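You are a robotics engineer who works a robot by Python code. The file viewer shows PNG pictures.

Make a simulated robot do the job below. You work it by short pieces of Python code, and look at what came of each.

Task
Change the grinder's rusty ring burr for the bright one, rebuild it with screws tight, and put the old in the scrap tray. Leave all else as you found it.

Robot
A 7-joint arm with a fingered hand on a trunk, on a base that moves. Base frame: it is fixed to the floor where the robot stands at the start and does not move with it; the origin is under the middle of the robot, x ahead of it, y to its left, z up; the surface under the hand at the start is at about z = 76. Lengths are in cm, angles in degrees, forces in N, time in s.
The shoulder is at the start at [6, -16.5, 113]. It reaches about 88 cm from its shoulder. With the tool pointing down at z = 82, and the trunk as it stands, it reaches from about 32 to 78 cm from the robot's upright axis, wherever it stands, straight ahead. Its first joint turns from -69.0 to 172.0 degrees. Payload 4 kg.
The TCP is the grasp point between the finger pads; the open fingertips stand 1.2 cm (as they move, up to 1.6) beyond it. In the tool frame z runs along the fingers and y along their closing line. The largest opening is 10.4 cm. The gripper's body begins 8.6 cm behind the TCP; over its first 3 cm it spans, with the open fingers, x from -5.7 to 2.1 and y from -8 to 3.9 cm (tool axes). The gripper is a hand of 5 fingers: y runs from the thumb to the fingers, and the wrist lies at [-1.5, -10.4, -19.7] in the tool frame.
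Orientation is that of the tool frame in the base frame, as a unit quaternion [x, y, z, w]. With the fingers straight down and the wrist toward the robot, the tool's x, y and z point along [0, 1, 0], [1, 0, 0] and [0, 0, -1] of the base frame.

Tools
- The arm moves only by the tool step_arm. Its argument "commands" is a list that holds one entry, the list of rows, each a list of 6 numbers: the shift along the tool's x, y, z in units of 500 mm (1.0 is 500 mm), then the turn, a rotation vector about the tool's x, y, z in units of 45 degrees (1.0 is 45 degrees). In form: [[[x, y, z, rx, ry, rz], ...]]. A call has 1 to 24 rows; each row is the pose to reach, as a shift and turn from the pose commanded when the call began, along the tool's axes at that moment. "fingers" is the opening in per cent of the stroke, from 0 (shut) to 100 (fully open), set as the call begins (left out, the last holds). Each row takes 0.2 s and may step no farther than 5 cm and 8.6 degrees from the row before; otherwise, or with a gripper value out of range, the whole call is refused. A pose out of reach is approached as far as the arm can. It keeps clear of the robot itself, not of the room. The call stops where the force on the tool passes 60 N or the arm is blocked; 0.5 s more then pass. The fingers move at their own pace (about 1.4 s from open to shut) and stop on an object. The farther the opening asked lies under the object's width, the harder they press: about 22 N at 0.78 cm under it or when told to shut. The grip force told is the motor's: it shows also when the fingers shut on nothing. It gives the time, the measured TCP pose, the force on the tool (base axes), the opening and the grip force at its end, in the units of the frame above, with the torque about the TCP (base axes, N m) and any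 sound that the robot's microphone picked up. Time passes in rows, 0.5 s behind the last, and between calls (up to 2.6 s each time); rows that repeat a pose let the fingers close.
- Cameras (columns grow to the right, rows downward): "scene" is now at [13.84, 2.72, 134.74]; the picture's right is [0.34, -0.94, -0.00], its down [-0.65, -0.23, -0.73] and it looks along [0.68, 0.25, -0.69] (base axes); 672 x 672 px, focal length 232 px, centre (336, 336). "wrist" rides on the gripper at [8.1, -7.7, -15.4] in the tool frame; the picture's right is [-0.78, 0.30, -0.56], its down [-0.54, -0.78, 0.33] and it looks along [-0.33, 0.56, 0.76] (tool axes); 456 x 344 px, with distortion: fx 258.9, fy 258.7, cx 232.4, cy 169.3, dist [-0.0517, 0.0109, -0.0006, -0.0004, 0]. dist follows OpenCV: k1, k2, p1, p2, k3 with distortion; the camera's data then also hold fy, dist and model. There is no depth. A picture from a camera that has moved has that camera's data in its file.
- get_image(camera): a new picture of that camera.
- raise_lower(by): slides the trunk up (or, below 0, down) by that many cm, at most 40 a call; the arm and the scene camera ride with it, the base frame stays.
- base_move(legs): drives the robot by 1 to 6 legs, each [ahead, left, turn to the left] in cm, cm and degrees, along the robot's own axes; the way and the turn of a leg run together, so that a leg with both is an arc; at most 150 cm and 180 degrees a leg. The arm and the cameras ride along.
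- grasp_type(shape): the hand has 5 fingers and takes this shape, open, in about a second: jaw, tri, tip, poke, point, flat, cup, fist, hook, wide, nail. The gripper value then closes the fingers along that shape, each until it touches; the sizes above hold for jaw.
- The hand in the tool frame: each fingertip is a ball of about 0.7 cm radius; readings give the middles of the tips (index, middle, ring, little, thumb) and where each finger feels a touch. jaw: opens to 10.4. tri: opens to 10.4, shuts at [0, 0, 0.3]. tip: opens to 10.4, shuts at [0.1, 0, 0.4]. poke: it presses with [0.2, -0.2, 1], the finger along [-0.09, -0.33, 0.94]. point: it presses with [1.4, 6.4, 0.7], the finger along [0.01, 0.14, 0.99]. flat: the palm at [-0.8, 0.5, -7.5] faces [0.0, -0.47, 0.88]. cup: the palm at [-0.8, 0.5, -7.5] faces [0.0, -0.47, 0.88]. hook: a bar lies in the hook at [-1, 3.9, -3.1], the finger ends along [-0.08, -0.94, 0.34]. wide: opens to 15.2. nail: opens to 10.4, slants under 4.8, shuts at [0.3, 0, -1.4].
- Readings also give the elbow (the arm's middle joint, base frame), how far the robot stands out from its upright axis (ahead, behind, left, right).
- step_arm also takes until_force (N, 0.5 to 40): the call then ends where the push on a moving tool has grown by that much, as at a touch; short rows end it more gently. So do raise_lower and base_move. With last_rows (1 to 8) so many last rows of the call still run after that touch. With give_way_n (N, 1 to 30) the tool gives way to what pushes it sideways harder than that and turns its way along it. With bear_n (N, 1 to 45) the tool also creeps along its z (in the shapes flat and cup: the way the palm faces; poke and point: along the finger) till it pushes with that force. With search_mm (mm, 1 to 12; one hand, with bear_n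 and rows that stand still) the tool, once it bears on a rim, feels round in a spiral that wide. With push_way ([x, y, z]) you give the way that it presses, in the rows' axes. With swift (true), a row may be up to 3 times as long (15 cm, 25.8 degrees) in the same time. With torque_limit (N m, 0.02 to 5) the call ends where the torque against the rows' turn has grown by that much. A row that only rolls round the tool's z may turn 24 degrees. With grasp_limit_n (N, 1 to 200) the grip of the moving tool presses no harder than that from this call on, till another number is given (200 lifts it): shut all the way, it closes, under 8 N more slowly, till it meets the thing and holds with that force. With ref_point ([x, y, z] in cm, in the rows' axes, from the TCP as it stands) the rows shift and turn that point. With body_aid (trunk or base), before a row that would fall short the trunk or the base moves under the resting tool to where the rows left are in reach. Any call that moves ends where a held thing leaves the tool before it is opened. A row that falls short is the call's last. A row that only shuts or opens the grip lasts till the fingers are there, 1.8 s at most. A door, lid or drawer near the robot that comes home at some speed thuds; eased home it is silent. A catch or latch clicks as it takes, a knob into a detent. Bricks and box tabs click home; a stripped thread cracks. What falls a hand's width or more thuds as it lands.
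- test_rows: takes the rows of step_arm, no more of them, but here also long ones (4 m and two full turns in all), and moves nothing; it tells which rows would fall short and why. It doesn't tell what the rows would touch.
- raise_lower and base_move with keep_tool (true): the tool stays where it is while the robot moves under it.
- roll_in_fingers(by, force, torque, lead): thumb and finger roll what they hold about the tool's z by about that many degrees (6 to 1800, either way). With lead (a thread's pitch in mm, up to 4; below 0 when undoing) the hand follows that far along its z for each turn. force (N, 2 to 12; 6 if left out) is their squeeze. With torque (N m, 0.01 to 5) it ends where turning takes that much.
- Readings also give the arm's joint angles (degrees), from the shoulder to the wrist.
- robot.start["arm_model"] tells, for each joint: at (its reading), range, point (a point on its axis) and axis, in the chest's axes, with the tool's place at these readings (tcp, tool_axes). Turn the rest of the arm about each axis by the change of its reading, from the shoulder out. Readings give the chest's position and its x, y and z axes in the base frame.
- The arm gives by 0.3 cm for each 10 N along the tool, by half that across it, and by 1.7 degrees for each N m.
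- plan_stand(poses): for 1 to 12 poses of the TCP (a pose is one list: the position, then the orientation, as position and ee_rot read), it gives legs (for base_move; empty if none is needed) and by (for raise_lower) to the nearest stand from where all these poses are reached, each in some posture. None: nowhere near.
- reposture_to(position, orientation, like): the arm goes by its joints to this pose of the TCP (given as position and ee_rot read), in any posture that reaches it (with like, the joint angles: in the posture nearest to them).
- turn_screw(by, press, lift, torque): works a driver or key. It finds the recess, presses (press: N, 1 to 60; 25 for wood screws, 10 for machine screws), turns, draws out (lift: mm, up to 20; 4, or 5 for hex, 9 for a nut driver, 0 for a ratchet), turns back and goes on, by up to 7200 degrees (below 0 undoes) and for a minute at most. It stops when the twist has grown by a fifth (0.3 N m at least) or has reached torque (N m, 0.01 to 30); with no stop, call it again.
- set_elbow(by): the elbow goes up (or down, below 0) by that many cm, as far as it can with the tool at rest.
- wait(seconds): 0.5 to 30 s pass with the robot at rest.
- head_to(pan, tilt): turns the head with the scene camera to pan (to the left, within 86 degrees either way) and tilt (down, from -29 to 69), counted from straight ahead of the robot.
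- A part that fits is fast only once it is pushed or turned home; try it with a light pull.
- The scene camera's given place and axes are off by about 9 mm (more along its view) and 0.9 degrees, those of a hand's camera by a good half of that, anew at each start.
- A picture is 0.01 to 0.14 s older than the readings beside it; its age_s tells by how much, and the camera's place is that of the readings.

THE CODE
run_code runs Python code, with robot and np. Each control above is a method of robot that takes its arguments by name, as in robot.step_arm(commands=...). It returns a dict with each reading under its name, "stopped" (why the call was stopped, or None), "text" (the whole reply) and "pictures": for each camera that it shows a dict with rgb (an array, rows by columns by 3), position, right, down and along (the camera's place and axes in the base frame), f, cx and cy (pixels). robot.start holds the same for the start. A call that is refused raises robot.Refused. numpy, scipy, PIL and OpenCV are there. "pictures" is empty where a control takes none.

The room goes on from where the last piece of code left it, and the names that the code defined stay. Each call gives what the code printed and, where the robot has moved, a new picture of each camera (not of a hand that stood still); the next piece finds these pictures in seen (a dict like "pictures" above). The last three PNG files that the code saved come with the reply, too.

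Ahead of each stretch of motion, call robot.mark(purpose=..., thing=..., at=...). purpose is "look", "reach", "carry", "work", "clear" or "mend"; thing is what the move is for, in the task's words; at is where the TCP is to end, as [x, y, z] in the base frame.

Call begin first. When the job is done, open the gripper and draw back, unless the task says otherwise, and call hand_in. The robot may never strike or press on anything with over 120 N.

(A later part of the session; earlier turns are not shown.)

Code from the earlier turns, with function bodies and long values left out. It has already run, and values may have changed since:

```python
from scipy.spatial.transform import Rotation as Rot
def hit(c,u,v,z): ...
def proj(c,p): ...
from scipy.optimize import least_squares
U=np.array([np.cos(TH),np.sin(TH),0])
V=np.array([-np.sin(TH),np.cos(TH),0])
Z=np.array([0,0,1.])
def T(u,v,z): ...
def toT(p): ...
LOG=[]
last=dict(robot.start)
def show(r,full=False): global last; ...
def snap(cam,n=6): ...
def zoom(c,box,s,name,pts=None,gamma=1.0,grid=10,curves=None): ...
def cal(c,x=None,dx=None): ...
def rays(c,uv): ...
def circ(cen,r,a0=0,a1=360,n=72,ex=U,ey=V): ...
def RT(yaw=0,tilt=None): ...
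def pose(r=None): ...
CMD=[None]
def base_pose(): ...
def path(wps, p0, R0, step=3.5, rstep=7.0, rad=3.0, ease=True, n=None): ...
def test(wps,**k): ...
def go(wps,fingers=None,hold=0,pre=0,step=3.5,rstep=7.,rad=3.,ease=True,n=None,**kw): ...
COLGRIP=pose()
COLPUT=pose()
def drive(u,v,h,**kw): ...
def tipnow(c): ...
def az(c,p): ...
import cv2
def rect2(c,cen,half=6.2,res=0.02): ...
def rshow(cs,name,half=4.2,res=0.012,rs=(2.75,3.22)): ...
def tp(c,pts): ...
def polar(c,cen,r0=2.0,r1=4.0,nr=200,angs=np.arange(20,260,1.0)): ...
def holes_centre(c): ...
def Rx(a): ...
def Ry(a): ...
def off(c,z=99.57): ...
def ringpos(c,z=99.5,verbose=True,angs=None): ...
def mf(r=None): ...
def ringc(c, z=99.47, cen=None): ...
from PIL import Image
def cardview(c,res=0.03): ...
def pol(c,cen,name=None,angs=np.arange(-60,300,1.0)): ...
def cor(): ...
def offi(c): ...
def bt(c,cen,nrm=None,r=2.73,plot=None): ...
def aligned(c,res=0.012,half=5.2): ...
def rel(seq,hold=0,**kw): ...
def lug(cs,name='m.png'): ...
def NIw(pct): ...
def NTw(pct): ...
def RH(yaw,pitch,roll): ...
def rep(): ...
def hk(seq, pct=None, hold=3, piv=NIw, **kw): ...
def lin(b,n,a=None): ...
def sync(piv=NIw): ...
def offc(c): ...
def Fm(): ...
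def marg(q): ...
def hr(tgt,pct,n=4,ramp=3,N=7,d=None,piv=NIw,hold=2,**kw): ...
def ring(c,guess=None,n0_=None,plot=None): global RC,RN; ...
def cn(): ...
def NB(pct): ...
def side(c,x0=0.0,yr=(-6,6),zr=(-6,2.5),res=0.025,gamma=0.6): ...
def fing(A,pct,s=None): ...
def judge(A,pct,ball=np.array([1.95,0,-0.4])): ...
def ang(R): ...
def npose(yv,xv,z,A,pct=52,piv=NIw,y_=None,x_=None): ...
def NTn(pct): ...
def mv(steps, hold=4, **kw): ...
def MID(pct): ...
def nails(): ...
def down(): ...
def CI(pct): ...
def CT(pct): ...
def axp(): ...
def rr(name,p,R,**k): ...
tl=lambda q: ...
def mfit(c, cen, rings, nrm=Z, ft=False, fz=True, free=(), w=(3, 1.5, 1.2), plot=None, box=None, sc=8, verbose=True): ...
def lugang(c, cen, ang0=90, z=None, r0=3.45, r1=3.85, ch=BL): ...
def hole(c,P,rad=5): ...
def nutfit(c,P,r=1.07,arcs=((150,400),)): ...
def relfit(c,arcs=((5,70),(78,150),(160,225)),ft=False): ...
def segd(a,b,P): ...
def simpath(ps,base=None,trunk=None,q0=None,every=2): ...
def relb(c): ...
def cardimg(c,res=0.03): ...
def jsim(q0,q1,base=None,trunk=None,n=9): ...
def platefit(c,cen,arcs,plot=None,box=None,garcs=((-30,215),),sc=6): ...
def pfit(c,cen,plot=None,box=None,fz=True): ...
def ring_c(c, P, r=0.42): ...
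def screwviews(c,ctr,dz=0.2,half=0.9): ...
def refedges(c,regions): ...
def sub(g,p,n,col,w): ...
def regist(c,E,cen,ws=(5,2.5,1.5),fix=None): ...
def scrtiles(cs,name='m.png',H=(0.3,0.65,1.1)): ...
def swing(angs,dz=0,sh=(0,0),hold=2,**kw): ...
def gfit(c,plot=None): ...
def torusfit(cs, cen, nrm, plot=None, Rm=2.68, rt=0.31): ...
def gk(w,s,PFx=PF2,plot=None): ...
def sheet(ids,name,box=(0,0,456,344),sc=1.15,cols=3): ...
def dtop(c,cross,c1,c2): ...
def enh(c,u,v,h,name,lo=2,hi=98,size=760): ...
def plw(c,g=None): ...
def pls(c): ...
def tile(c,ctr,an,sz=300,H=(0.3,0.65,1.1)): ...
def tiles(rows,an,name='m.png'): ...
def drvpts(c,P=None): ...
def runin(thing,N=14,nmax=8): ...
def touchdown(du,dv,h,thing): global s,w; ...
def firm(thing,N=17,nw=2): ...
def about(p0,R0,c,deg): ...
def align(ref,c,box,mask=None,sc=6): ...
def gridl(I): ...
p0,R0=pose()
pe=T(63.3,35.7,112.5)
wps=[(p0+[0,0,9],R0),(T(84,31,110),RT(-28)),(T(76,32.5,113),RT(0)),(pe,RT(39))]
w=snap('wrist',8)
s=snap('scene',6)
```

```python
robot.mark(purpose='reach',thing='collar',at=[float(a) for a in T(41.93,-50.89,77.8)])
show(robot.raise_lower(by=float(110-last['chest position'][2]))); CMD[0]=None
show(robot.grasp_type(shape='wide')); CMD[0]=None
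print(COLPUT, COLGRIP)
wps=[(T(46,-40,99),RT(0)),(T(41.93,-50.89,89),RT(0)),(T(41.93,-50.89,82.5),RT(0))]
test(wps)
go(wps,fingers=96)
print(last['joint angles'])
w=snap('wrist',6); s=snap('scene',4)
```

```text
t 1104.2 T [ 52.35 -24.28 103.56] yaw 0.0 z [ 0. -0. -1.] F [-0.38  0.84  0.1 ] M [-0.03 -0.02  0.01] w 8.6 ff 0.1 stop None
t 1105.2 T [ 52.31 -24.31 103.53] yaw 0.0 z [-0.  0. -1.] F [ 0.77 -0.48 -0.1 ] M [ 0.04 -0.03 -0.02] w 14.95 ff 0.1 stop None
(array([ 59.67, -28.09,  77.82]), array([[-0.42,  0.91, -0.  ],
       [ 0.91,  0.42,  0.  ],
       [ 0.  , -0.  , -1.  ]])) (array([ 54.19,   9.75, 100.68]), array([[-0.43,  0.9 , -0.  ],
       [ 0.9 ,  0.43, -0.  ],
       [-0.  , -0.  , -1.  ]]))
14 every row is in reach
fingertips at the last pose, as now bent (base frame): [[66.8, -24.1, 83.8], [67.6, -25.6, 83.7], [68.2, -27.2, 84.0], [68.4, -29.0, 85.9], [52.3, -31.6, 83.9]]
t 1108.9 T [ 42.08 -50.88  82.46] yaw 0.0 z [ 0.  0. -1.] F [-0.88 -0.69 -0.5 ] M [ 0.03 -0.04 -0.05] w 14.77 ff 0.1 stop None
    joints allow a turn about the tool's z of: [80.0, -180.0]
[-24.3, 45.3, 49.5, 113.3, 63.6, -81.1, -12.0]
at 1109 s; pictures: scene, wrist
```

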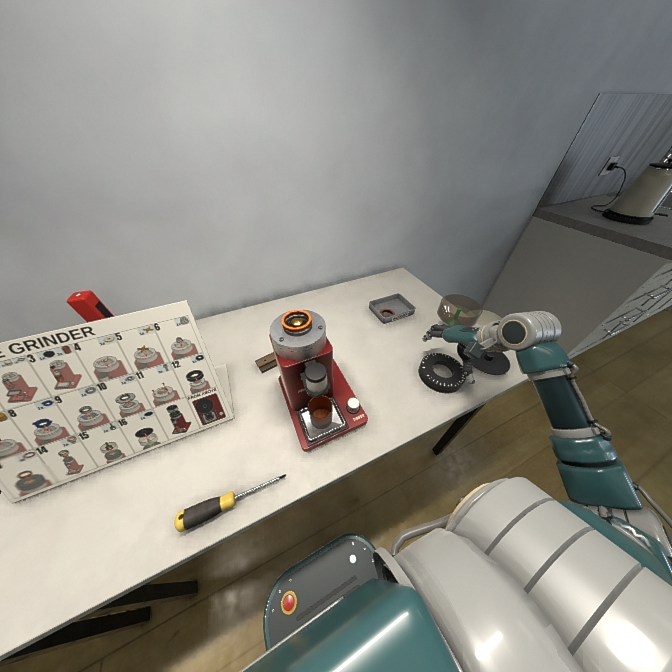

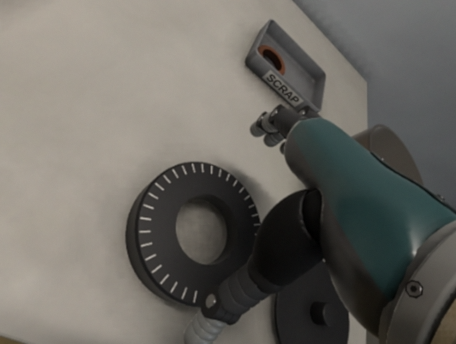

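```python
from scipy import ndimage as ndi
def ticks(c,cen,nrm=Z,rt=5.42,N=36,plot=None,box=None,sc=4,tol=0.45,free_r=False,ft=True,verbose=True):
    cc=cal(c); g=c['rgb'].astype(float).mean(2); th=g-ndi.grey_opening(g,size=(7,7)); bg=ndi.grey_opening(g,size=(7,7))
    lab,n=ndi.label((th>22)&(bg<95)); pts=[]
    for k in range(1,n+1):
        m=lab==k
        if m.sum()<6: continue
        m2=ndi.binary_dilation(m); yy,xx=np.nonzero(m2); ww=th[m2].clip(0); uv=np.array([(xx*ww).sum(),(yy*ww).sum()])/ww.sum()
        d=rays(cc,np.c_[xx,yy].astype(float)); o=cc['position']; P=o+d*(((cen-o)@nrm)/(d@nrm))[:,None]; rr_=np.linalg.norm(P-cen,axis=1)
        rm=(rr_*ww).sum()/ww.sum(); sd=np.sqrt(((rr_-rm)**2*ww).sum()/ww.sum())
        if abs(rm-rt)<tol and 0.2<sd<0.42: pts.append(uv)
    pts=np.array(pts); d=rays(cc,pts); o=cc['position']; P=o+d*(((cen-o)@nrm)/(d@nrm))[:,None]-cen
    a=np.arctan2(P@V,P@U); ph=np.angle(np.exp(1j*a*N).sum())/N; k=np.round((a-ph)/(2*np.pi/N))
    def mod(x):
        Q=Rot.from_rotvec(np.cross(Z,nrm)+x[3]*U+x[4]*V).as_matrix(); an=ph+x[5]+k*2*np.pi/N
        return cen+x[:3]+((rt+x[6])*(np.cos(an)[:,None]*U+np.sin(an)[:,None]*V))@Q.T,Q
    def f(x): return np.r_[(proj(cc,mod(x)[0])-pts).ravel(),x[3:5]*(0.5 if ft else 1e3),x[6]*(0 if free_r else 1e3),x[2]*(1e3 if free_r else 0)]
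    s_=least_squares(f,np.zeros(7),loss='cauchy',f_scale=.3); x=s_.x; Q=mod(x)[1]
    tc=c['position']-c['R']@[8.1,-7.7,-15.45] if c['cam']=='wrist' else c['tcp']
    if verbose: print(c['rd']['clock'],'n',len(pts),'centre',((cen+x[:3])@np.c_[U,V,Z]).round(2),'tilt',np.degrees(toT(Q[:,2]*100)[:2]/100).round(1),'phase %.1f r %.3f res %.2f'%(np.degrees(ph+x[5]),rt+x[6],np.median(abs(s_.fun))),'in tool',(c['R'].T@(cen+x[:3]-tc)).round(2),'n in tool',np.degrees(c['R'].T@Q[:,2])[:2].round(1))
    if plot: zoom(c,box,sc,plot,pts=proj(cc,mod(x)[0]),gamma=0.7)
    return cen+x[:3],Q[:,2]
ticks(LOG[20],T(53.1,-14.85,101.5),free_r=True,plot='m.png',box=(110,140,290,330))
ticks(LOG[21],T(53.1,-14.85,101.5),free_r=True)
ticks(LOG[26],T(41.9,-51.4,78.6),free_r=True)
ticks(w,T(41.9,-51.4,78.6),free_r=True,plot='n.png',box=(110,140,290,330))
```

```text
49.7 n 24 centre [ 53.23 -15.02 101.5 ] tilt [ 0.7 -0.9] phase -0.4 r 5.553 res 0.09 in tool [-0.82  0.15  4.21] n in tool [-0.9  0.7]
53.3 n 15 centre [ 53.47 -15.01 101.5 ] tilt [ 0.5 -0.6] phase -0.8 r 5.558 res 0.04 in tool [-0.73  0.15 -0.91] n in tool [-0.6  0.3]
63.7 n 18 centre [ 42.07 -51.64  78.6 ] tilt [ 0.6 -0.3] phase -0.2 r 5.581 res 0.06 in tool [-0.8   0.05 -0.74] n in tool [-0.2  0.8]
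1108.9 n 25 centre [ 41.88 -51.47  78.6 ] tilt [ 0.5 -0.6] phase -0.2 r 5.489 res 0.06 in tool [-0.65 -0.28  3.62] n in tool [-0.6  0.6]
at 1109 s; pictures: m.png, n.png
```

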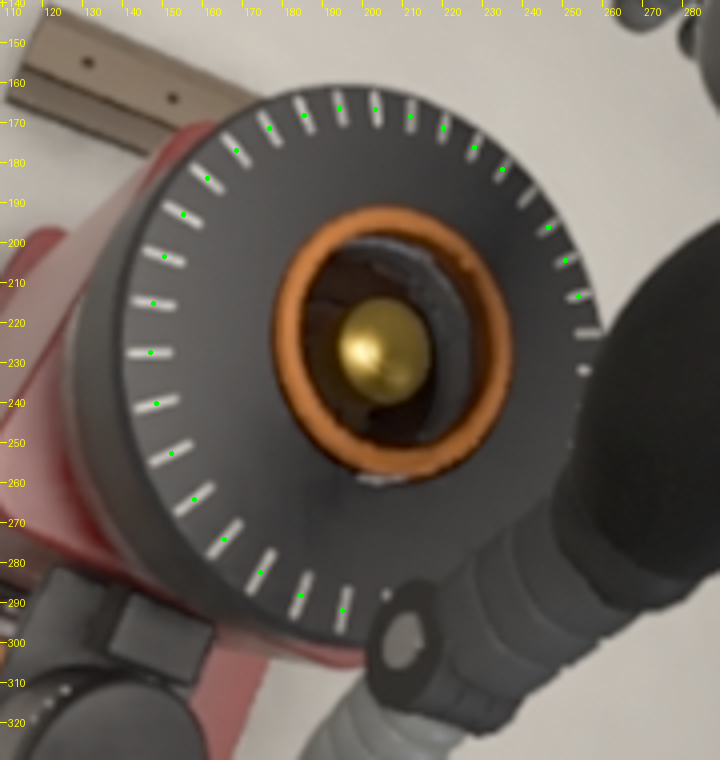

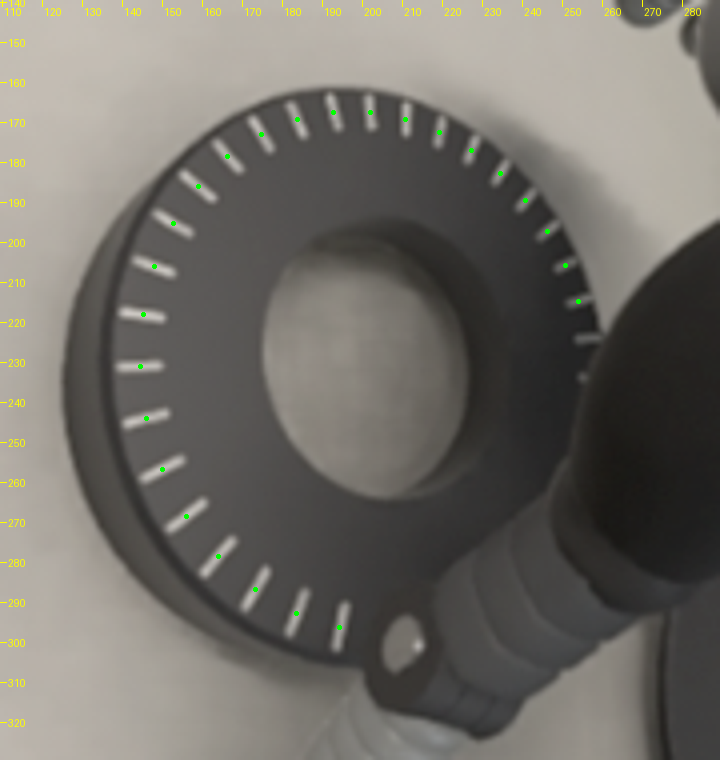

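```python
RTK=5.52
for i,cen in ((20,T(53.1,-14.85,101.5)),(21,T(53.3,-14.95,101.5)),(23,T(53.3,-14.8,105.3)),(25,T(41.9,-51.4,78.6)),(26,T(41.9,-51.4,78.6))):
    ticks(LOG[i],cen,rt=RTK)
cC,nC=ticks(w,T(41.9,-51.4,78.6),rt=RTK)
print(w['rd']['fingertips'],LOG[21]['rd']['fingertips'],LOG[21]['rd']['touch'],LOG[25]['rd']['touch'])
```

```text
49.7 n 24 centre [ 53.18 -14.97 101.62] tilt [ 0.7 -0.9] phase -0.4 r 5.520 res 0.09 in tool [-0.77  0.1   4.09] n in tool [-0.9  0.7]
53.3 n 17 centre [ 53.42 -14.95 101.6 ] tilt [ 0.4 -0.5] phase -0.8 r 5.520 res 0.04 in tool [-0.67  0.1  -1.01] n in tool [-0.6  0.2]
55.5 n 16 centre [ 53.25 -14.85 105.36] tilt [-0.1 -0.6] phase -0.7 r 5.520 res 0.04 in tool [-0.71  0.08 -0.9 ] n in tool [-0.7 -0.1]
61.9 n 16 centre [ 41.97 -51.54  78.78] tilt [ 0.4 -0.2] phase -0.3 r 5.520 res 0.06 in tool [-0.74 -0.04 -0.93] n in tool [0.  0.4]
63.7 n 18 centre [ 41.98 -51.55  78.77] tilt [ 0.6 -0.3] phase -0.2 r 5.520 res 0.06 in tool [-0.7  -0.04 -0.91] n in tool [-0.2  0.8]
1108.9 n 25 centre [ 41.92 -51.52  78.49] tilt [ 0.5 -0.6] phase -0.2 r 5.520 res 0.06 in tool [-0.69 -0.24  3.73] n in tool [-0.6  0.6]
[[0.65, 7.97, -1.19], [-1.12, 8.01, -1.08], [-2.74, 8.11, -1.33], [-4.47, 7.6, -3.42], [-0.04, -8.1, -1.29]] [[0.61, 6.53, -0.12], [-1.05, 6.37, 0.16], [-2.84, 6.16, -0.12], [-4.33, 5.61, -1.82], [0.13, -6.68, -0.18]] [[0.67, 5.94, -1.13], [-0.98, 5.88, 0.1], [-2.53, 5.56, -0.15], None, [0.11, -5.99, -1.05]] [[0.76, 5.66, -0.81], [-0.83, 5.76, 0.15], [-2.55, 5.49, 0.11], None, [-0.02, -6.1, -0.92]]
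at 1109 s; pictures: none, as the robot has not moved
```

```python
p0,R0=base_pose()
p1=p0+R0@np.array([0.0,-0.24,4.66])
go([(p0+R0@np.array([0,-0.24,2.0]),R0),(p1,R0)],step=1.5,rad=1.0)
go([],hold=5,fingers=70,grasp_limit_n=20)
w=snap('wrist',4); ticks(w,T(41.9,-51.5,78.6),rt=RTK)
```

```text
t 1110.4 T [ 41.82 -51.06  77.93] yaw 0.0 z [-0.  0. -1.] F [ 0.4  -0.08 -0.3 ] M [-0.02  0.03  0.02] w 14.77 ff 0.0 stop None
    joints allow a turn about the tool's z of: [90.0, -180.0]
t 1112.3 T [ 41.91 -51.04  78.08] yaw 0.0 z [ 0.01 -0.   -1.  ] F [ 0.19 -0.53  4.8 ] M [ 0.03 -0.22 -0.04] w 10.89 ff 11.4 stop None
    mean force: [0.25, -0.31, 1.57]
    touch: [[0.63, 5.76, -0.62], [-1.07, 5.69, 0.34], [-2.64, 5.38, 0.12], -, [0.21, -6.08, -0.66]]
    joints allow a turn about the tool's z of: [90.0, -180.0]
1112.3 n 18 centre [ 41.93 -51.39  78.63] tilt [ 0.3 -0.4] phase -0.7 r 5.520 res 0.05 in tool [-0.45  0.02 -0.64] n in tool [-0.4  0.7]
at 1112 s; pictures: scene, wrist
```

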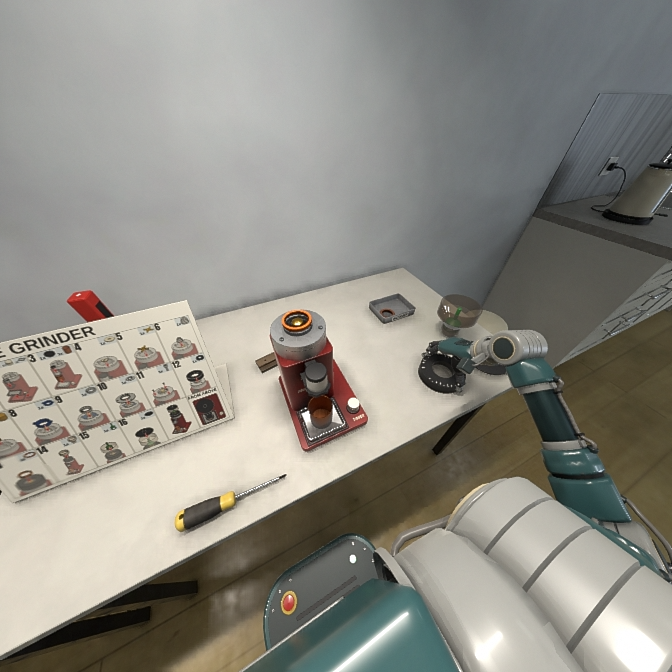

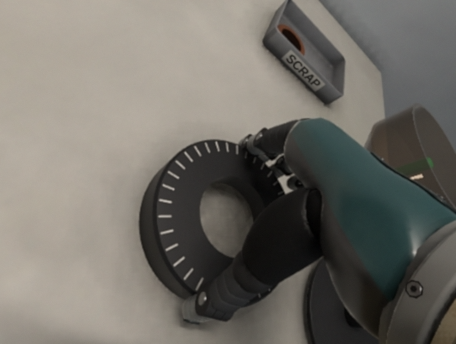

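```python
robot.mark(purpose='carry',thing='collar',at=[float(a) for a in T(53.1,-14.4,101)])
p0,R0=base_pose()
go([(p0+[0,0,3],R0)],pre=2,fingers=66,grasp_limit_n=20,step=1.2)
w=snap('wrist',3); ticks(w,T(41.9,-51.4,81.5),rt=RTK)
```

```text
t 1114.1 T [ 41.8  -50.94  80.99] yaw 0.0 z [ 0. -0. -1.] F [-0.27  0.13 -0.9 ] M [-0.01  0.    0.  ] w 10.94 ff 19.8 stop None
    touch: [[0.67, 5.63, -0.47], [-1.11, 5.68, 0.34], [-2.59, 5.29, 0.32], -, [0.03, -6.21, -0.72]]
    joints allow a turn about the tool's z of: [80.0, -180.0]
1114.1 n 17 centre [ 41.65 -51.32  81.5 ] tilt [1.2 0.8] phase 0.2 r 5.520 res 0.06 in tool [-0.51 -0.16 -0.58] n in tool [0.8 1.4]
at 1114 s; pictures: scene, wrist
```

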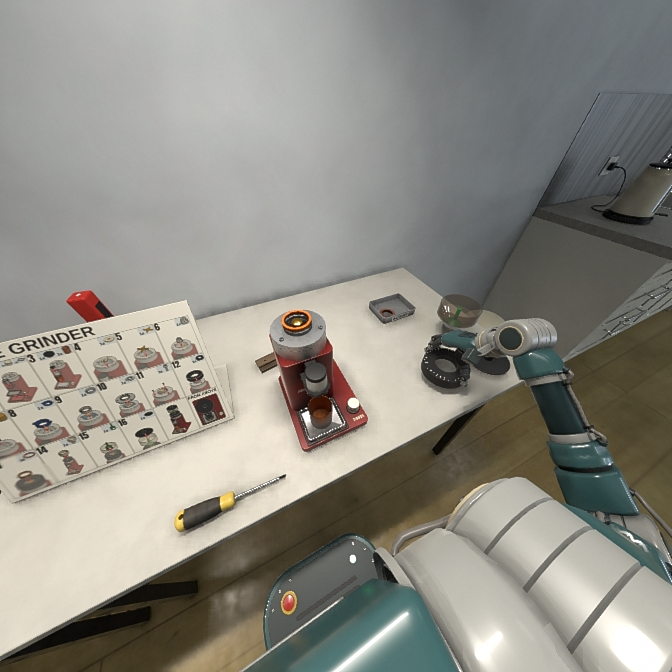

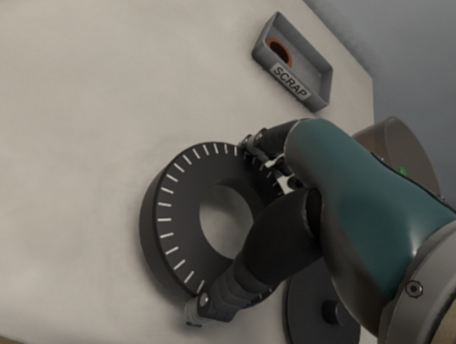

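```python
def inhand(c,cen,n,bias=(-0.5,0.55)):
    tc=c['position']-c['R']@[8.1,-7.7,-15.45]
    nt=c['R'].T@n; nt=nt-np.radians([bias[0],bias[1],0]); nt/=np.linalg.norm(nt)
    return c['R'].T@(cen-tc),nt
def level_pose(P,ct,nt,yaw=0):
    R=RT(yaw); R=Rot.from_rotvec(np.cross(R@nt,Z)).as_matrix()@R; return P-R@ct,R
ct,nt=inhand(w,*ticks(w,T(41.7,-51.3,81.5),rt=RTK))
pA,RA=level_pose(T(53.15,-14.95,105.3),ct,nt); print(toT(pA),ang(RA))
wps=[(T(44,-46,99),RA),(T(50,-28,107.5),RA),(pA+[0,0,2.5],RA),(pA,RA)]
test(wps)
go(wps,rad=2.5)
print(last['joint angles'])
w=snap('wrist',8); s=snap('scene',8)
ticks(w,T(53.15,-14.95,105.3),rt=RTK)
sheet([23,w],'m.png',(90,120,300,330),4,2); sheet([22,s],'n.png',(255,280,345,370),9,2)
```

```text
1114.1 n 17 centre [ 41.65 -51.32  81.5 ] tilt [1.2 0.8] phase 0.2 r 5.520 res 0.06 in tool [-0.51 -0.16 -0.58] n in tool [0.8 1.4]
[ 53.32 -14.42 104.73] [-0.01 -0.81 -1.31]
19 every row is in reach
fingertips at the last pose, as now bent (base frame): [[59.8, 13.0, 104.6], [60.4, 11.4, 104.4], [60.7, 9.6, 104.6], [60.8, 8.0, 106.2], [48.3, 6.9, 104.7]]
t 1118.1 T [ 52.44 -17.01 107.03] yaw -0.2 z [ 0.01  0.02 -1.  ] F [-0.61 -0.82 -0.2 ] M [0.   0.01 0.02] w 10.18 ff 0.0 stop stopped in row 18: the held thing left the tool; the commanded pose is now the measured one
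    joints allow a turn about the tool's z of: [80.0, -170.0]
    heard: thud
    stopped in row 18: the held thing left the tool; the commanded pose is now the measured one
[-23.7, 129.3, 45.6, 124.3, 93.7, -62.2, 66.8]
1118.1 n 1 centre [ 53.04 -15.01 105.31] tilt [0. 0.] phase -1.5 r 5.520 res 0.00 in tool [1.76 0.26 1.64] n in tool [1.2 0.6]
at 1118 s; pictures: scene, wrist, m.png, n.png
```

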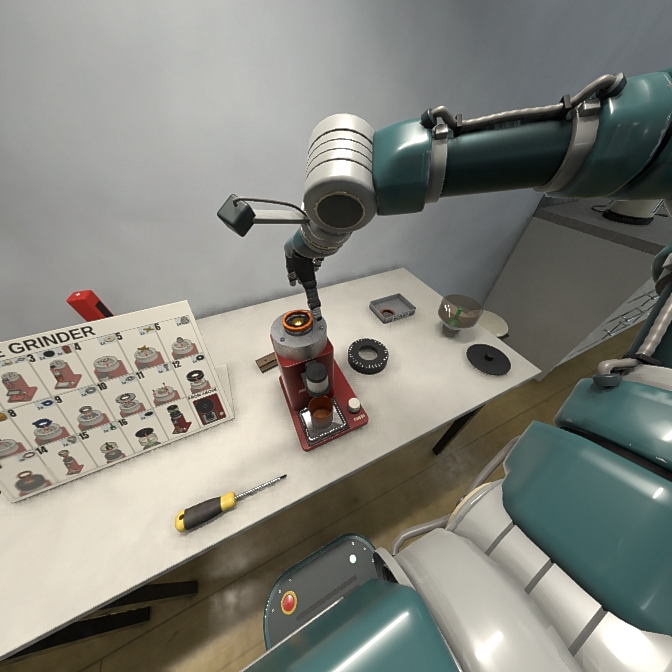

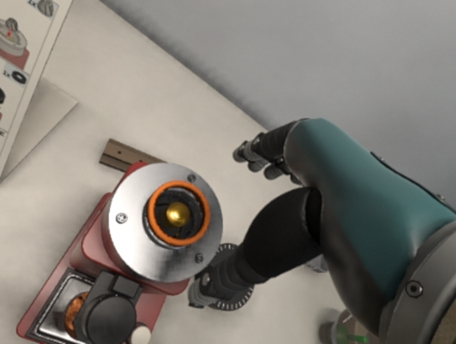

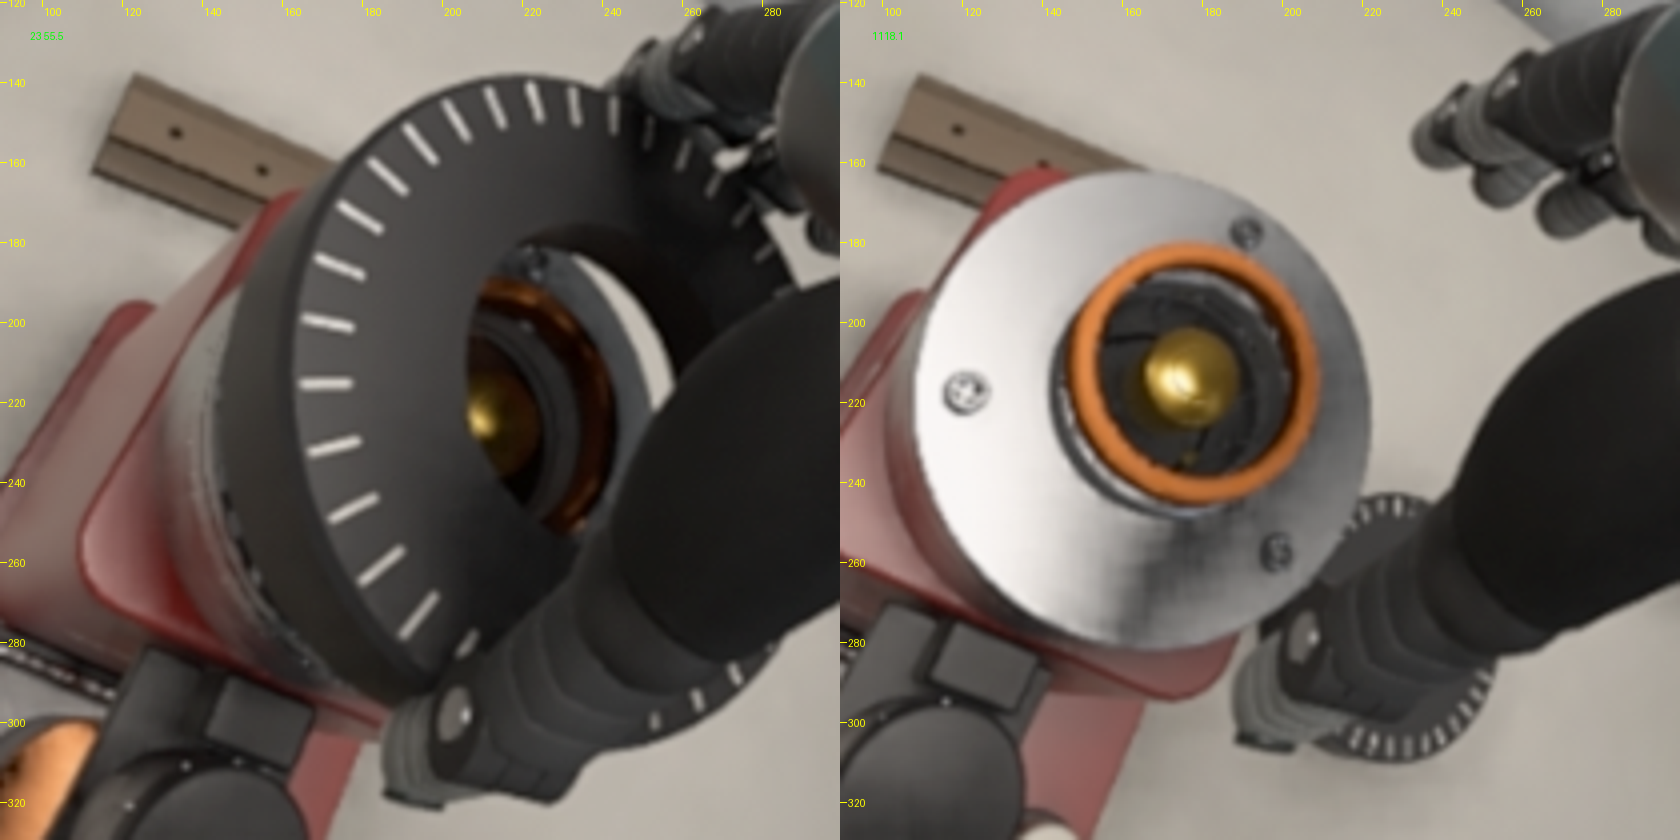

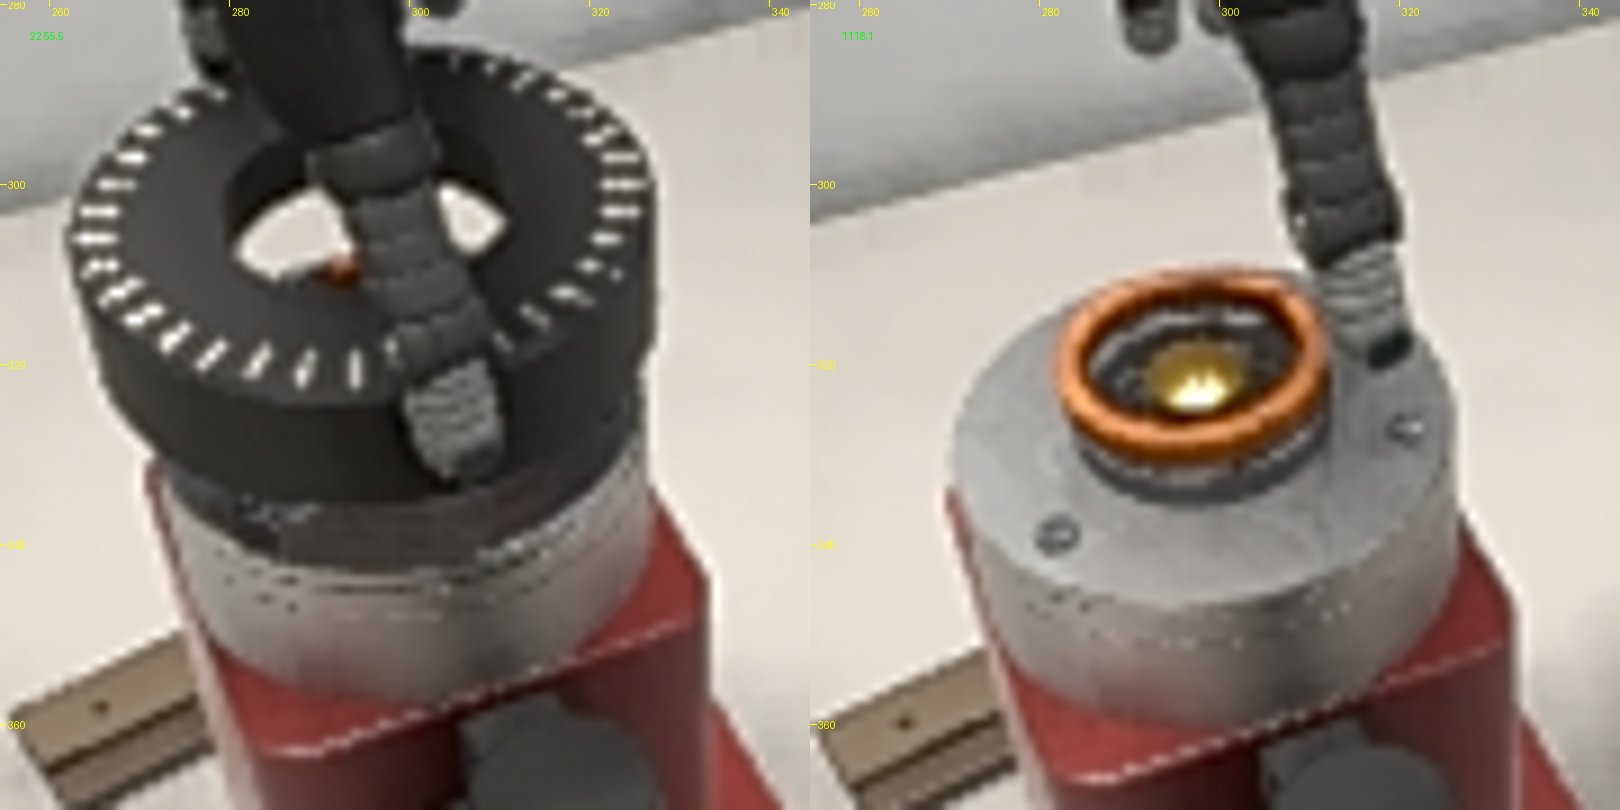

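```python
s0=LOG[-6] if LOG[-6]['cam']=='scene' else [c for c in LOG[-8:-2] if c['cam']=='scene'][-1]
sheet([s0,s],'m.png',(240,270,540,460),3.2,2)
gk(w,s,plot='n.png')
cs_=hit(cal(s),367.5,353,78.6); print(toT(cs_))
zoom(s,(335,325,400,385),14,'o.png',curves=[proj(cal(s),circ(cs_,6.08,0,360,60,U,V))])
```

```text
gasket [ 53.16 -14.86 101.68] normal tilt [ 0.5 -0.3] tube 0.33 res 0.020
gasket [ 52.82 -14.77 101.65] normal tilt [-1.5 -1.5] tube 0.34 res 0.049
  wrist [0.17 0.05 1.76] ray [ 0.4  -0.28 -1.  ]  scene [-0.18  0.05  1.76] ray [ 1.14 -0.25 -1.  ]
[ 55.74 -34.91  78.6 ]
at 1118 s; pictures: m.png, n.png, o.png
```

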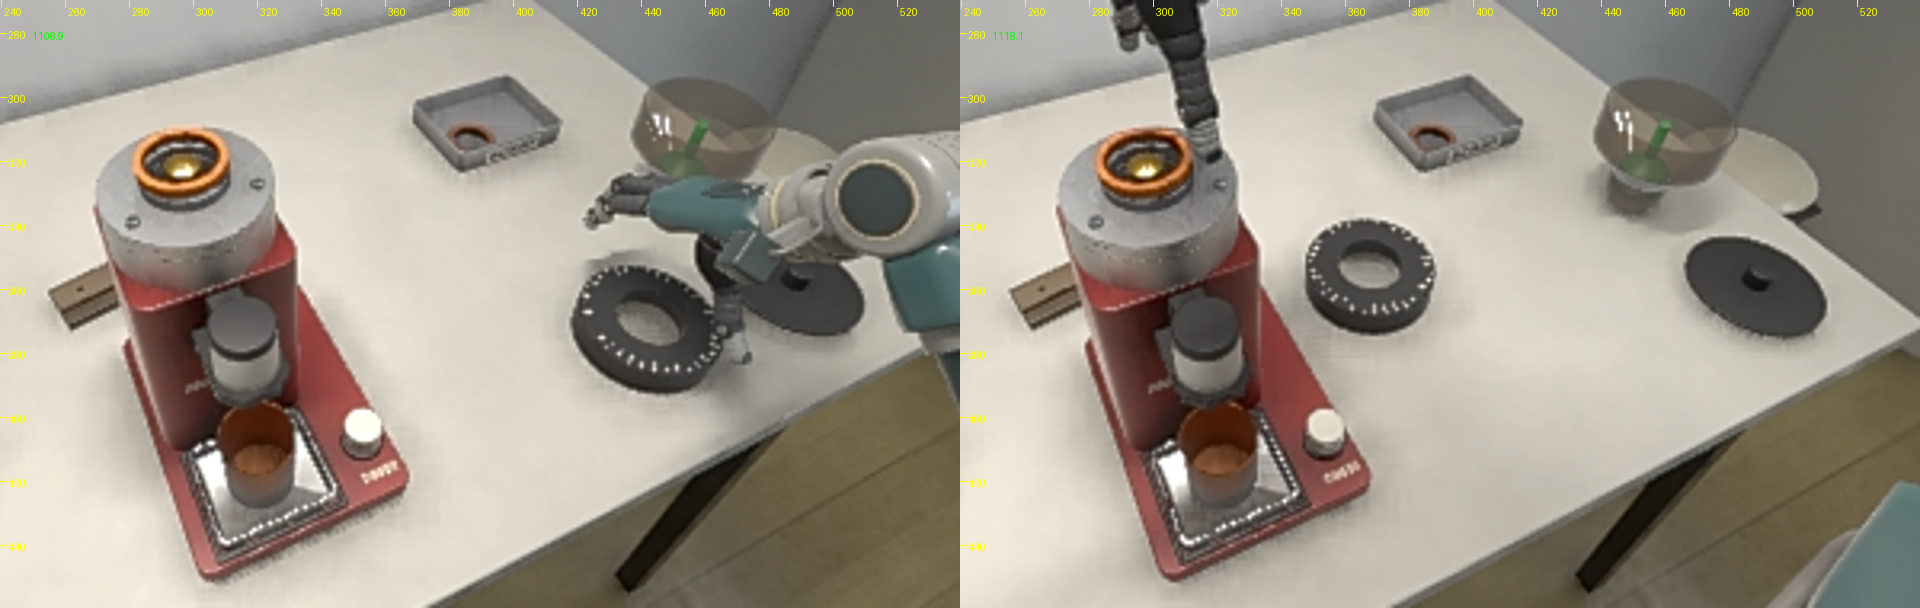

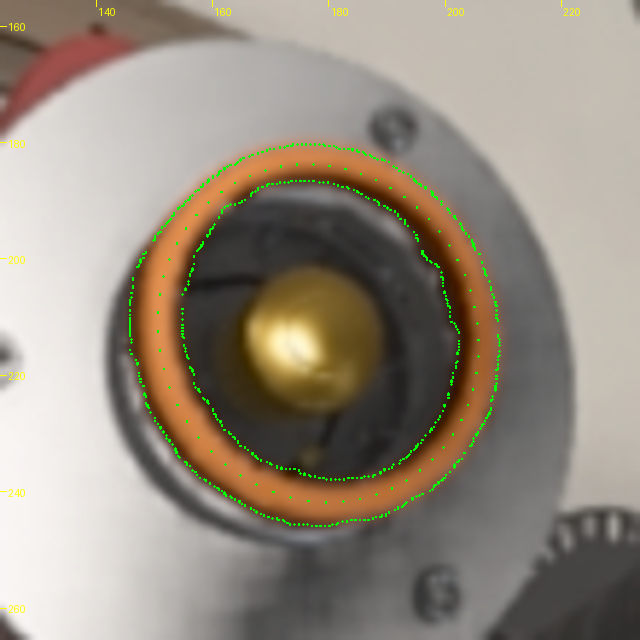

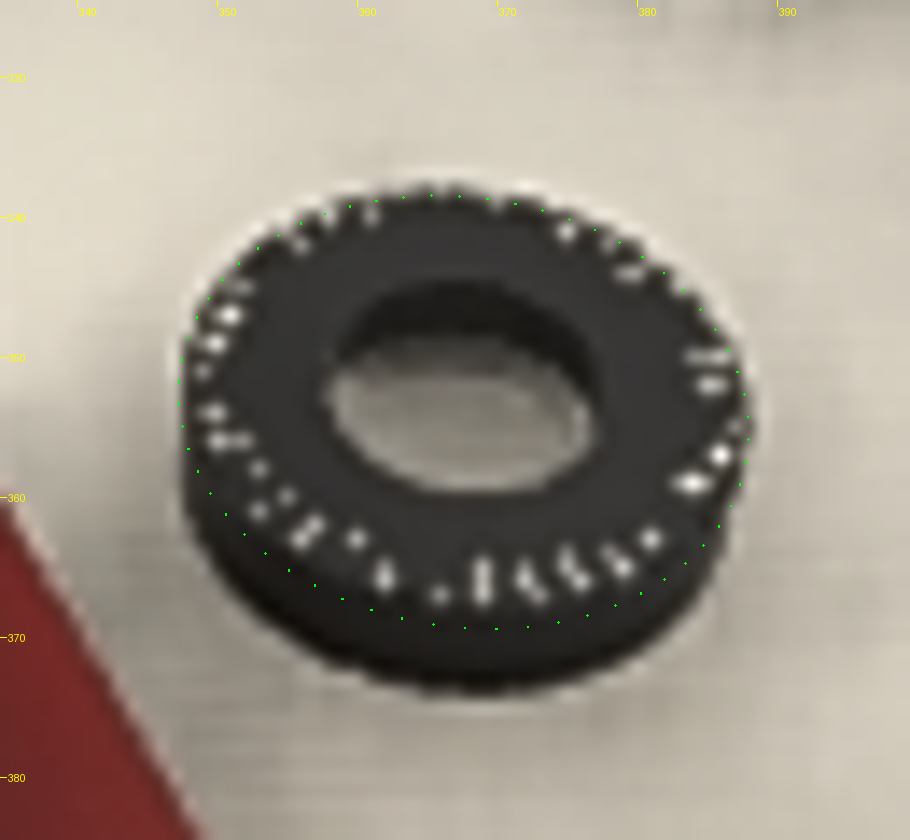

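```python
def polar(c,cen,r0=2.8,r1=6.4,dz=0.,side=False):
    cc=cal(c); an=np.radians(np.arange(0,360,0.25))
    if side: 
        zs=np.linspace(0,-2.7,60); P=cen+6.08*(np.cos(an)[None,:,None]*U+np.sin(an)[None,:,None]*V)+zs[:,None,None]*Z
    else:
        rs=np.linspace(r1,r0,80); P=cen+rs[:,None,None]*(np.cos(an)[None,:,None]*U+np.sin(an)[None,:,None]*V)
    uv=proj(cc,P.reshape(-1,3)).reshape(*P.shape[:2],2).astype(np.float32)
    I=cv2.remap(c['rgb'],uv[...,0],uv[...,1],cv2.INTER_CUBIC).astype(float)/255
    return (I.clip(0,1)**0.6*255).astype(np.uint8)
rows=[]
wc=[c for c in LOG if c['cam']=='wrist' and c['rd']['clock']==1108.9][0]
for c,cen in ((LOG[20],T(53.18,-14.97,101.62)),(wc,T(41.92,-51.52,78.49)),(LOG[19],T(53.1,-14.85,101.5)),(LOG[22],T(53.1,-14.75,105.3)),(LOG[24],T(41.9,-51.4,78.6)),(LOG[36],T(41.9,-51.4,78.6)),(s,T(55.85,-34.9,78.6))):
    rows+= [polar(c,cen),polar(c,cen,side=True),np.zeros((4,1440,3),np.uint8)+np.uint8([255,255,0])]
Image.fromarray(np.vstack(rows)).save('m.png')
# other wrist pictures that show the collar on the table
out=[]
for i,c in enumerate(LOG):
    if c['cam']=='wrist' and 64<c['rd']['clock']<1105:
        cc=cal(c); d=T(41.9,-51.4,78.6)-cc['position']
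        if d@cc['along']>0.6*np.linalg.norm(d):
            q=proj(cc,T(41.9,-51.4,78.6))
            if 20<q[0]<440 and 15<q[1]<330: out.append((i,round(float(np.linalg.norm(d))),q.round().tolist()))
print(out)
```

```text
[(67, 70, [262.0, 281.0]), (130, 63, [253.0, 237.0]), (132, 64, [253.0, 239.0]), (133, 64, [253.0, 239.0]), (134, 64, [252.0, 237.0]), (135, 64, [255.0, 238.0]), (136, 64, [254.0, 238.0]), (137, 64, [255.0, 237.0]), (138, 62, [248.0, 234.0]), (139, 62, [250.0, 235.0]), (140, 63, [250.0, 236.0]), (141, 63, [251.0, 237.0]), (142, 63, [253.0, 239.0]), (143, 64, [254.0, 241.0]), (144, 63, [248.0, 234.0]), (145, 62, [249.0, 234.0]), (146, 63, [250.0, 235.0]), (147, 63, [253.0, 237.0]), (148, 63, [252.0, 236.0]), (149, 64, [251.0, 252.0]), (150, 63, [252.0, 253.0]), (151, 64, [249.0, 252.0]), (153, 62, [248.0, 236.0]), (154, 62, [249.0, 237.0]), (155, 63, [251.0, 237.0]), (156, 63, [252.0, 237.0]), (157, 63, [250.0, 275.0]), (158, 62, [240.0, 323.0]), (168, 63, [249.0, 235.0]), (169, 63, [252.0, 237.0]), (170, 63, [254.0, 239.0]), (171, 63, [253.0, 240.0]), (172, 64, [254.0, 240.0]), (173, 64, [254.0, 254.0]), (174, 63, [253.0, 264.0]), (175, 63, [251.0, 262.0]), (177, 64, [248.0, 261.0]), (179, 64, [249.0, 258.0]), (180, 62, [248.0, 235.0]), (181, 64, [252.0, 238.0]), (182, 64, [252.0, 265.0]), (183, 63, [251.0, 280.0]), (184, 63, [250.0, 286.0]), (185, 64, [195.0, 269.0]), (187, 63, [193.0, 269.0]), (189, 63, [193.0, 269.0]), (191, 63, [247.0, 289.0]), (192, 63, [247.0, 291.0]), (193, 63, [248.0, 288.0]), (194, 63, [249.0, 290.0]), (195, 63, [250.0, 290.0]), (196, 63, [245.0, 288.0]), (197, 63, [245.0, 288.0]), (198, 63, [250.0, 290.0]), (199, 63, [247.0, 286.0]), (200, 62, [322.0, 292.0]), (201, 61, [325.0, 291.0]), (202, 62, [324.0, 291.0]), (203, 62,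 [321.0, 291.0]), (204, 62, [319.0, 291.0]), (205, 63, [317.0, 288.0]), (206, 62, [321.0, 250.0]), (207, 62, [323.0, 247.0]), (208, 62, [321.0, 247.0]), (209, 63, [320.0, 248.0]), (210, 62, [321.0, 248.0]), (211, 62, [323.0, 245.0]), (212, 62, [325.0, 245.0]), (213, 62, [320.0, 249.0]), (214, 63, [314.0, 255.0]), (228, 63, [254.0, 183.0]), (229, 63, [256.0, 182.0]), (230, 64, [253.0, 181.0]), (231, 63, [241.0, 235.0]), (232, 63, [237.0, 263.0])]
at 1118 s; pictures: m.png
```

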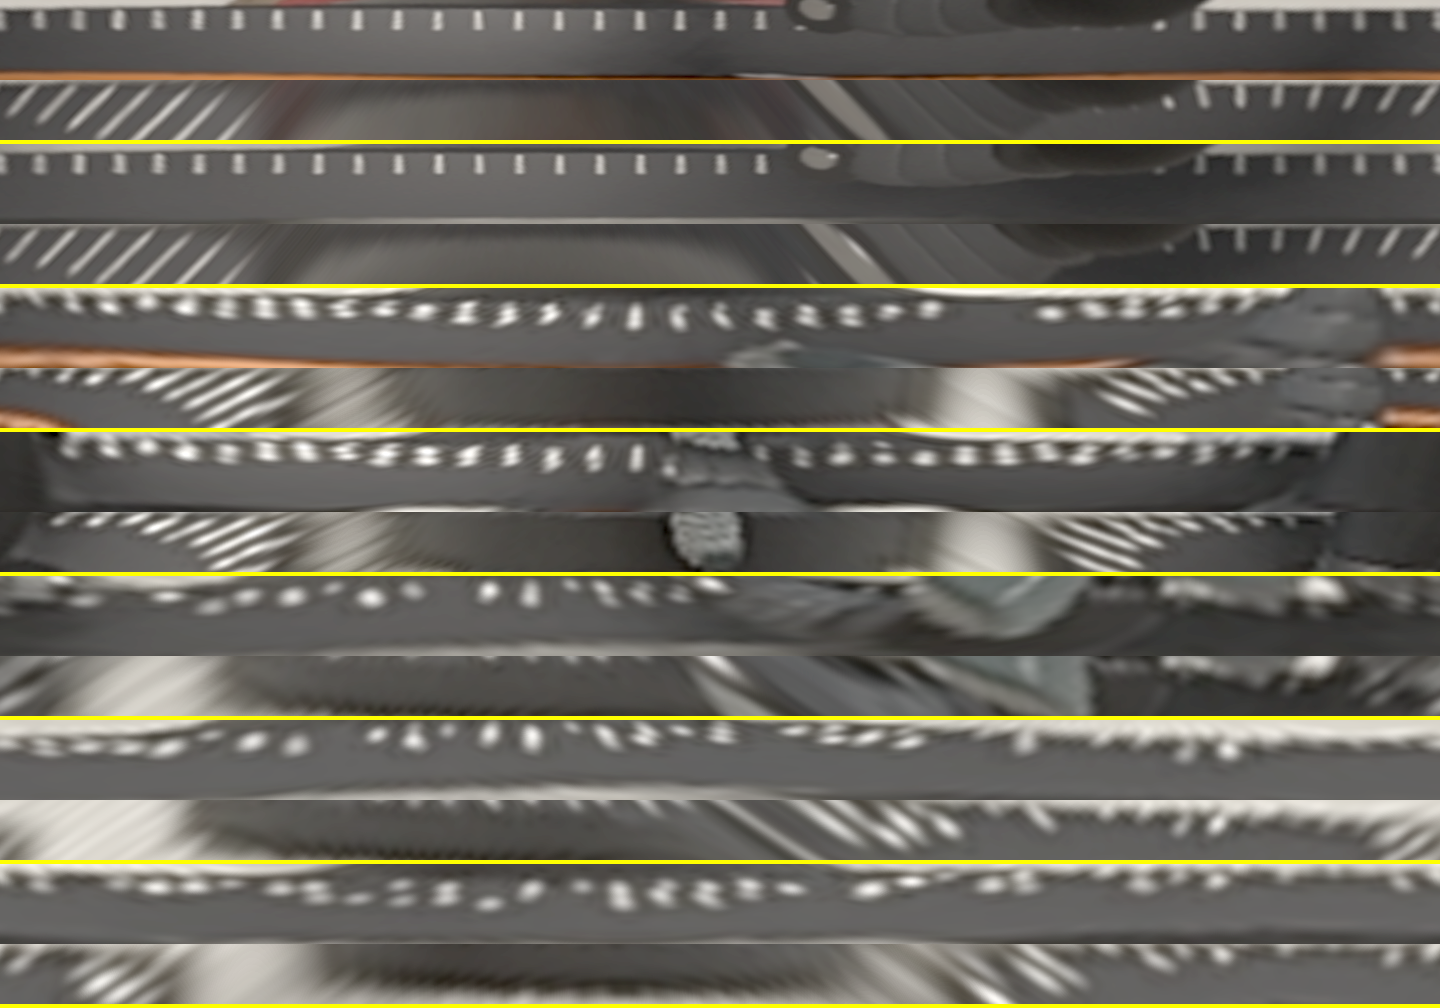

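```python
cs_=T(55.85,-34.9,78.65)
RG=RT(30); pg=cs_-RG@np.array([-0.55,0,-1.25])
robot.mark(purpose='mend',thing='collar (pick up again)',at=[float(a) for a in pg])
CMD[0]=None
wps=[(T(54,-27,106.5),RT(15)),(pg+[0,0,21],RG),(pg+[0,0,5.2],RG)]
test(wps)
simpath(path(wps,*base_pose())+[(pg,RG)],every=3)
go(wps,fingers=96,rad=3)
w=snap('wrist',6); print(last['joint angles'])
cC,nC=ticks(w,cs_,rt=RTK,tol=0.6,plot='m.png',box=(110,140,290,330))
```

```text
13 every row is in reach
fingertips at the last pose, as now bent (base frame): [[67.8, -2.3, 82.2], [69.3, -3.2, 82.3], [70.6, -4.1, 82.6], [71.8, -5.1, 84.4], [61.8, -12.0, 82.4]]
[ 52.7 -18.5 107. ] e 0.0 [-24. 126.  45. 123.  94. -62.  61.] el [ 22. -45. 129.] wr [ 42. -21. 127.] cam [ 44. -11. 123.] {'c5': 44.1, 'c12': 48.6, 'c19': 53.5, 'c26': 58.9, 'nut': 27.5}
[ 54.1 -27.3 105.6] e 0.0 [-24. 111.  42. 116.  99. -62.  26.] el [ 19. -50. 121.] wr [ 44. -32. 125.] cam [ 44. -21. 122.] {'c5': 49.6, 'c12': 54.9, 'c19': 60.6, 'c26': 66.6, 'nut': 30.0}
[ 55.4 -33.7  98.7] e 0.0 [-31. 101.  39. 108. 104. -57.  -4.] el [ 17. -52. 116.] wr [ 47. -40. 118.] cam [ 44. -30. 115.] {'c5': 52.4, 'c12': 58.5, 'c19': 64.8, 'c26': 71.3, 'nut': 30.6}
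[ 55.6 -34.4  89.2] e 0.0 [-41. 100.  34. 108. 100. -44.  -8.] el [ 18. -52. 114.] wr [ 47. -41. 109.] cam [ 44. -31. 105.] {'c5': 51.1, 'c12': 57.5, 'c19': 64.0, 'c26': 70.6, 'nut': 27.6}
[ 55.6 -34.4  82.6] e 0.0 [-50. 103.  31. 106.  98. -32.  -9.] el [ 19. -52. 114.] wr [ 47. -41. 102.] cam [ 44. -31.  99.] {'c5': 50.6, 'c12': 57.1, 'c19': 63.6, 'c26': 70.3, 'nut': 26.8}
[ 55.6 -34.4  77.4] e 0.0 [-59. 106.  30. 104.  98. -22. -10.] el [ 22. -51. 114.] wr [ 47. -41.  97.] cam [ 44. -31.  94.] {'c5': 50.9, 'c12': 57.3, 'c19': 63.8, 'c26': 70.4, 'nut': 27.2}
t 1121.5 T [ 55.69 -34.38  82.46] yaw 29.9 z [ 0. -0. -1.] F [0.56 0.95 0.6 ] M [ 0.02  0.   -0.01] w 14.55 ff 0.2 stop None
    joints allow a turn about the tool's z of: [0.0, -140.0]
[-47.6, 102.8, 28.3, 107.3, 97.3, -31.7, -7.9]
1121.5 n 17 centre [ 57.03 -35.2   77.1 ] tilt [-7.6 -0.1] phase 0.1 r 5.520 res 0.18 in tool [-1.24  0.63  5.43] n in tool [ 3.5 -6.7]
at 1121 s; pictures: scene, wrist, m.png
```

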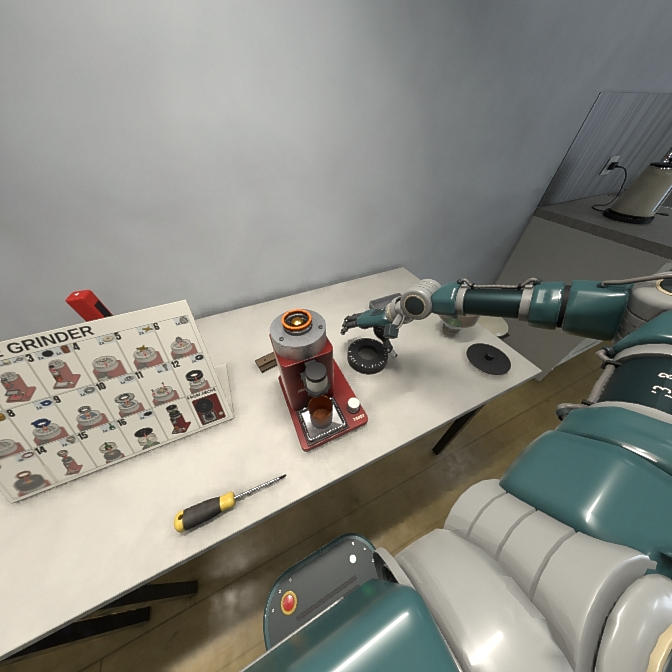

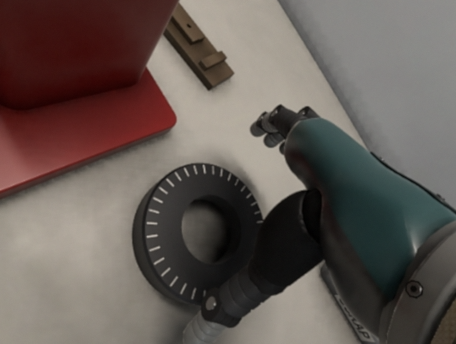

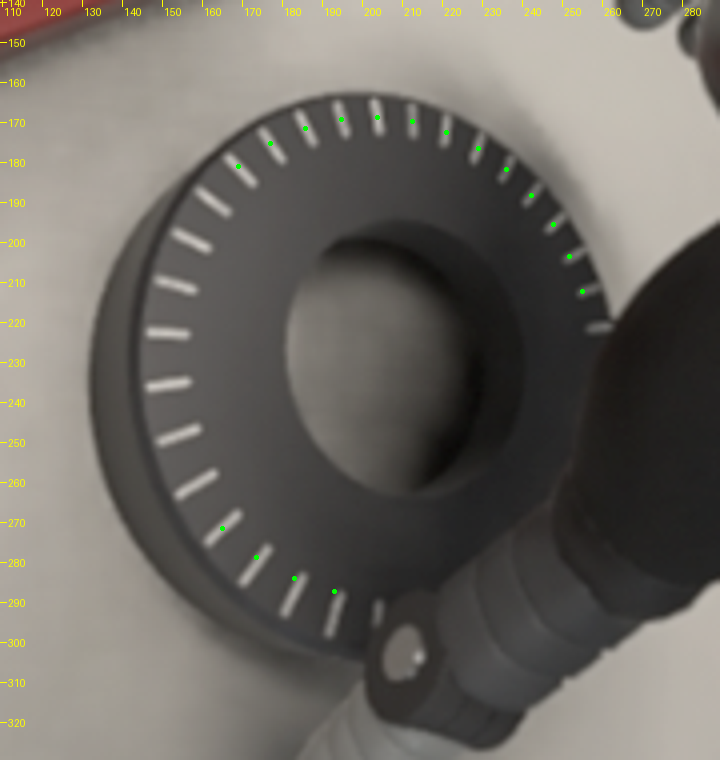

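```python
cC,nC=ticks(w,T(56.4,-35.3,78.6),rt=RTK,tol=0.6)
cC,nC=ticks(w,cC,rt=RTK,tol=0.45,plot='m.png',box=(110,140,290,330))
ct,nt=inhand(w,cC,nC); print(ct,nt)
```

```text
1121.5 n 25 centre [ 56.44 -35.37  78.62] tilt [ 0.9 -0.3] phase 3.1 r 5.520 res 0.07 in tool [-1.09  0.03  3.91] n in tool [-1.   0.6]
1121.5 n 25 centre [ 56.44 -35.37  78.62] tilt [ 0.9 -0.3] phase 3.1 r 5.520 res 0.07 in tool [-1.09  0.03  3.91] n in tool [-1.   0.6]
[-1.09  0.03  3.91] [-0.01  0.   -1.  ]
at 1121 s; pictures: m.png
```

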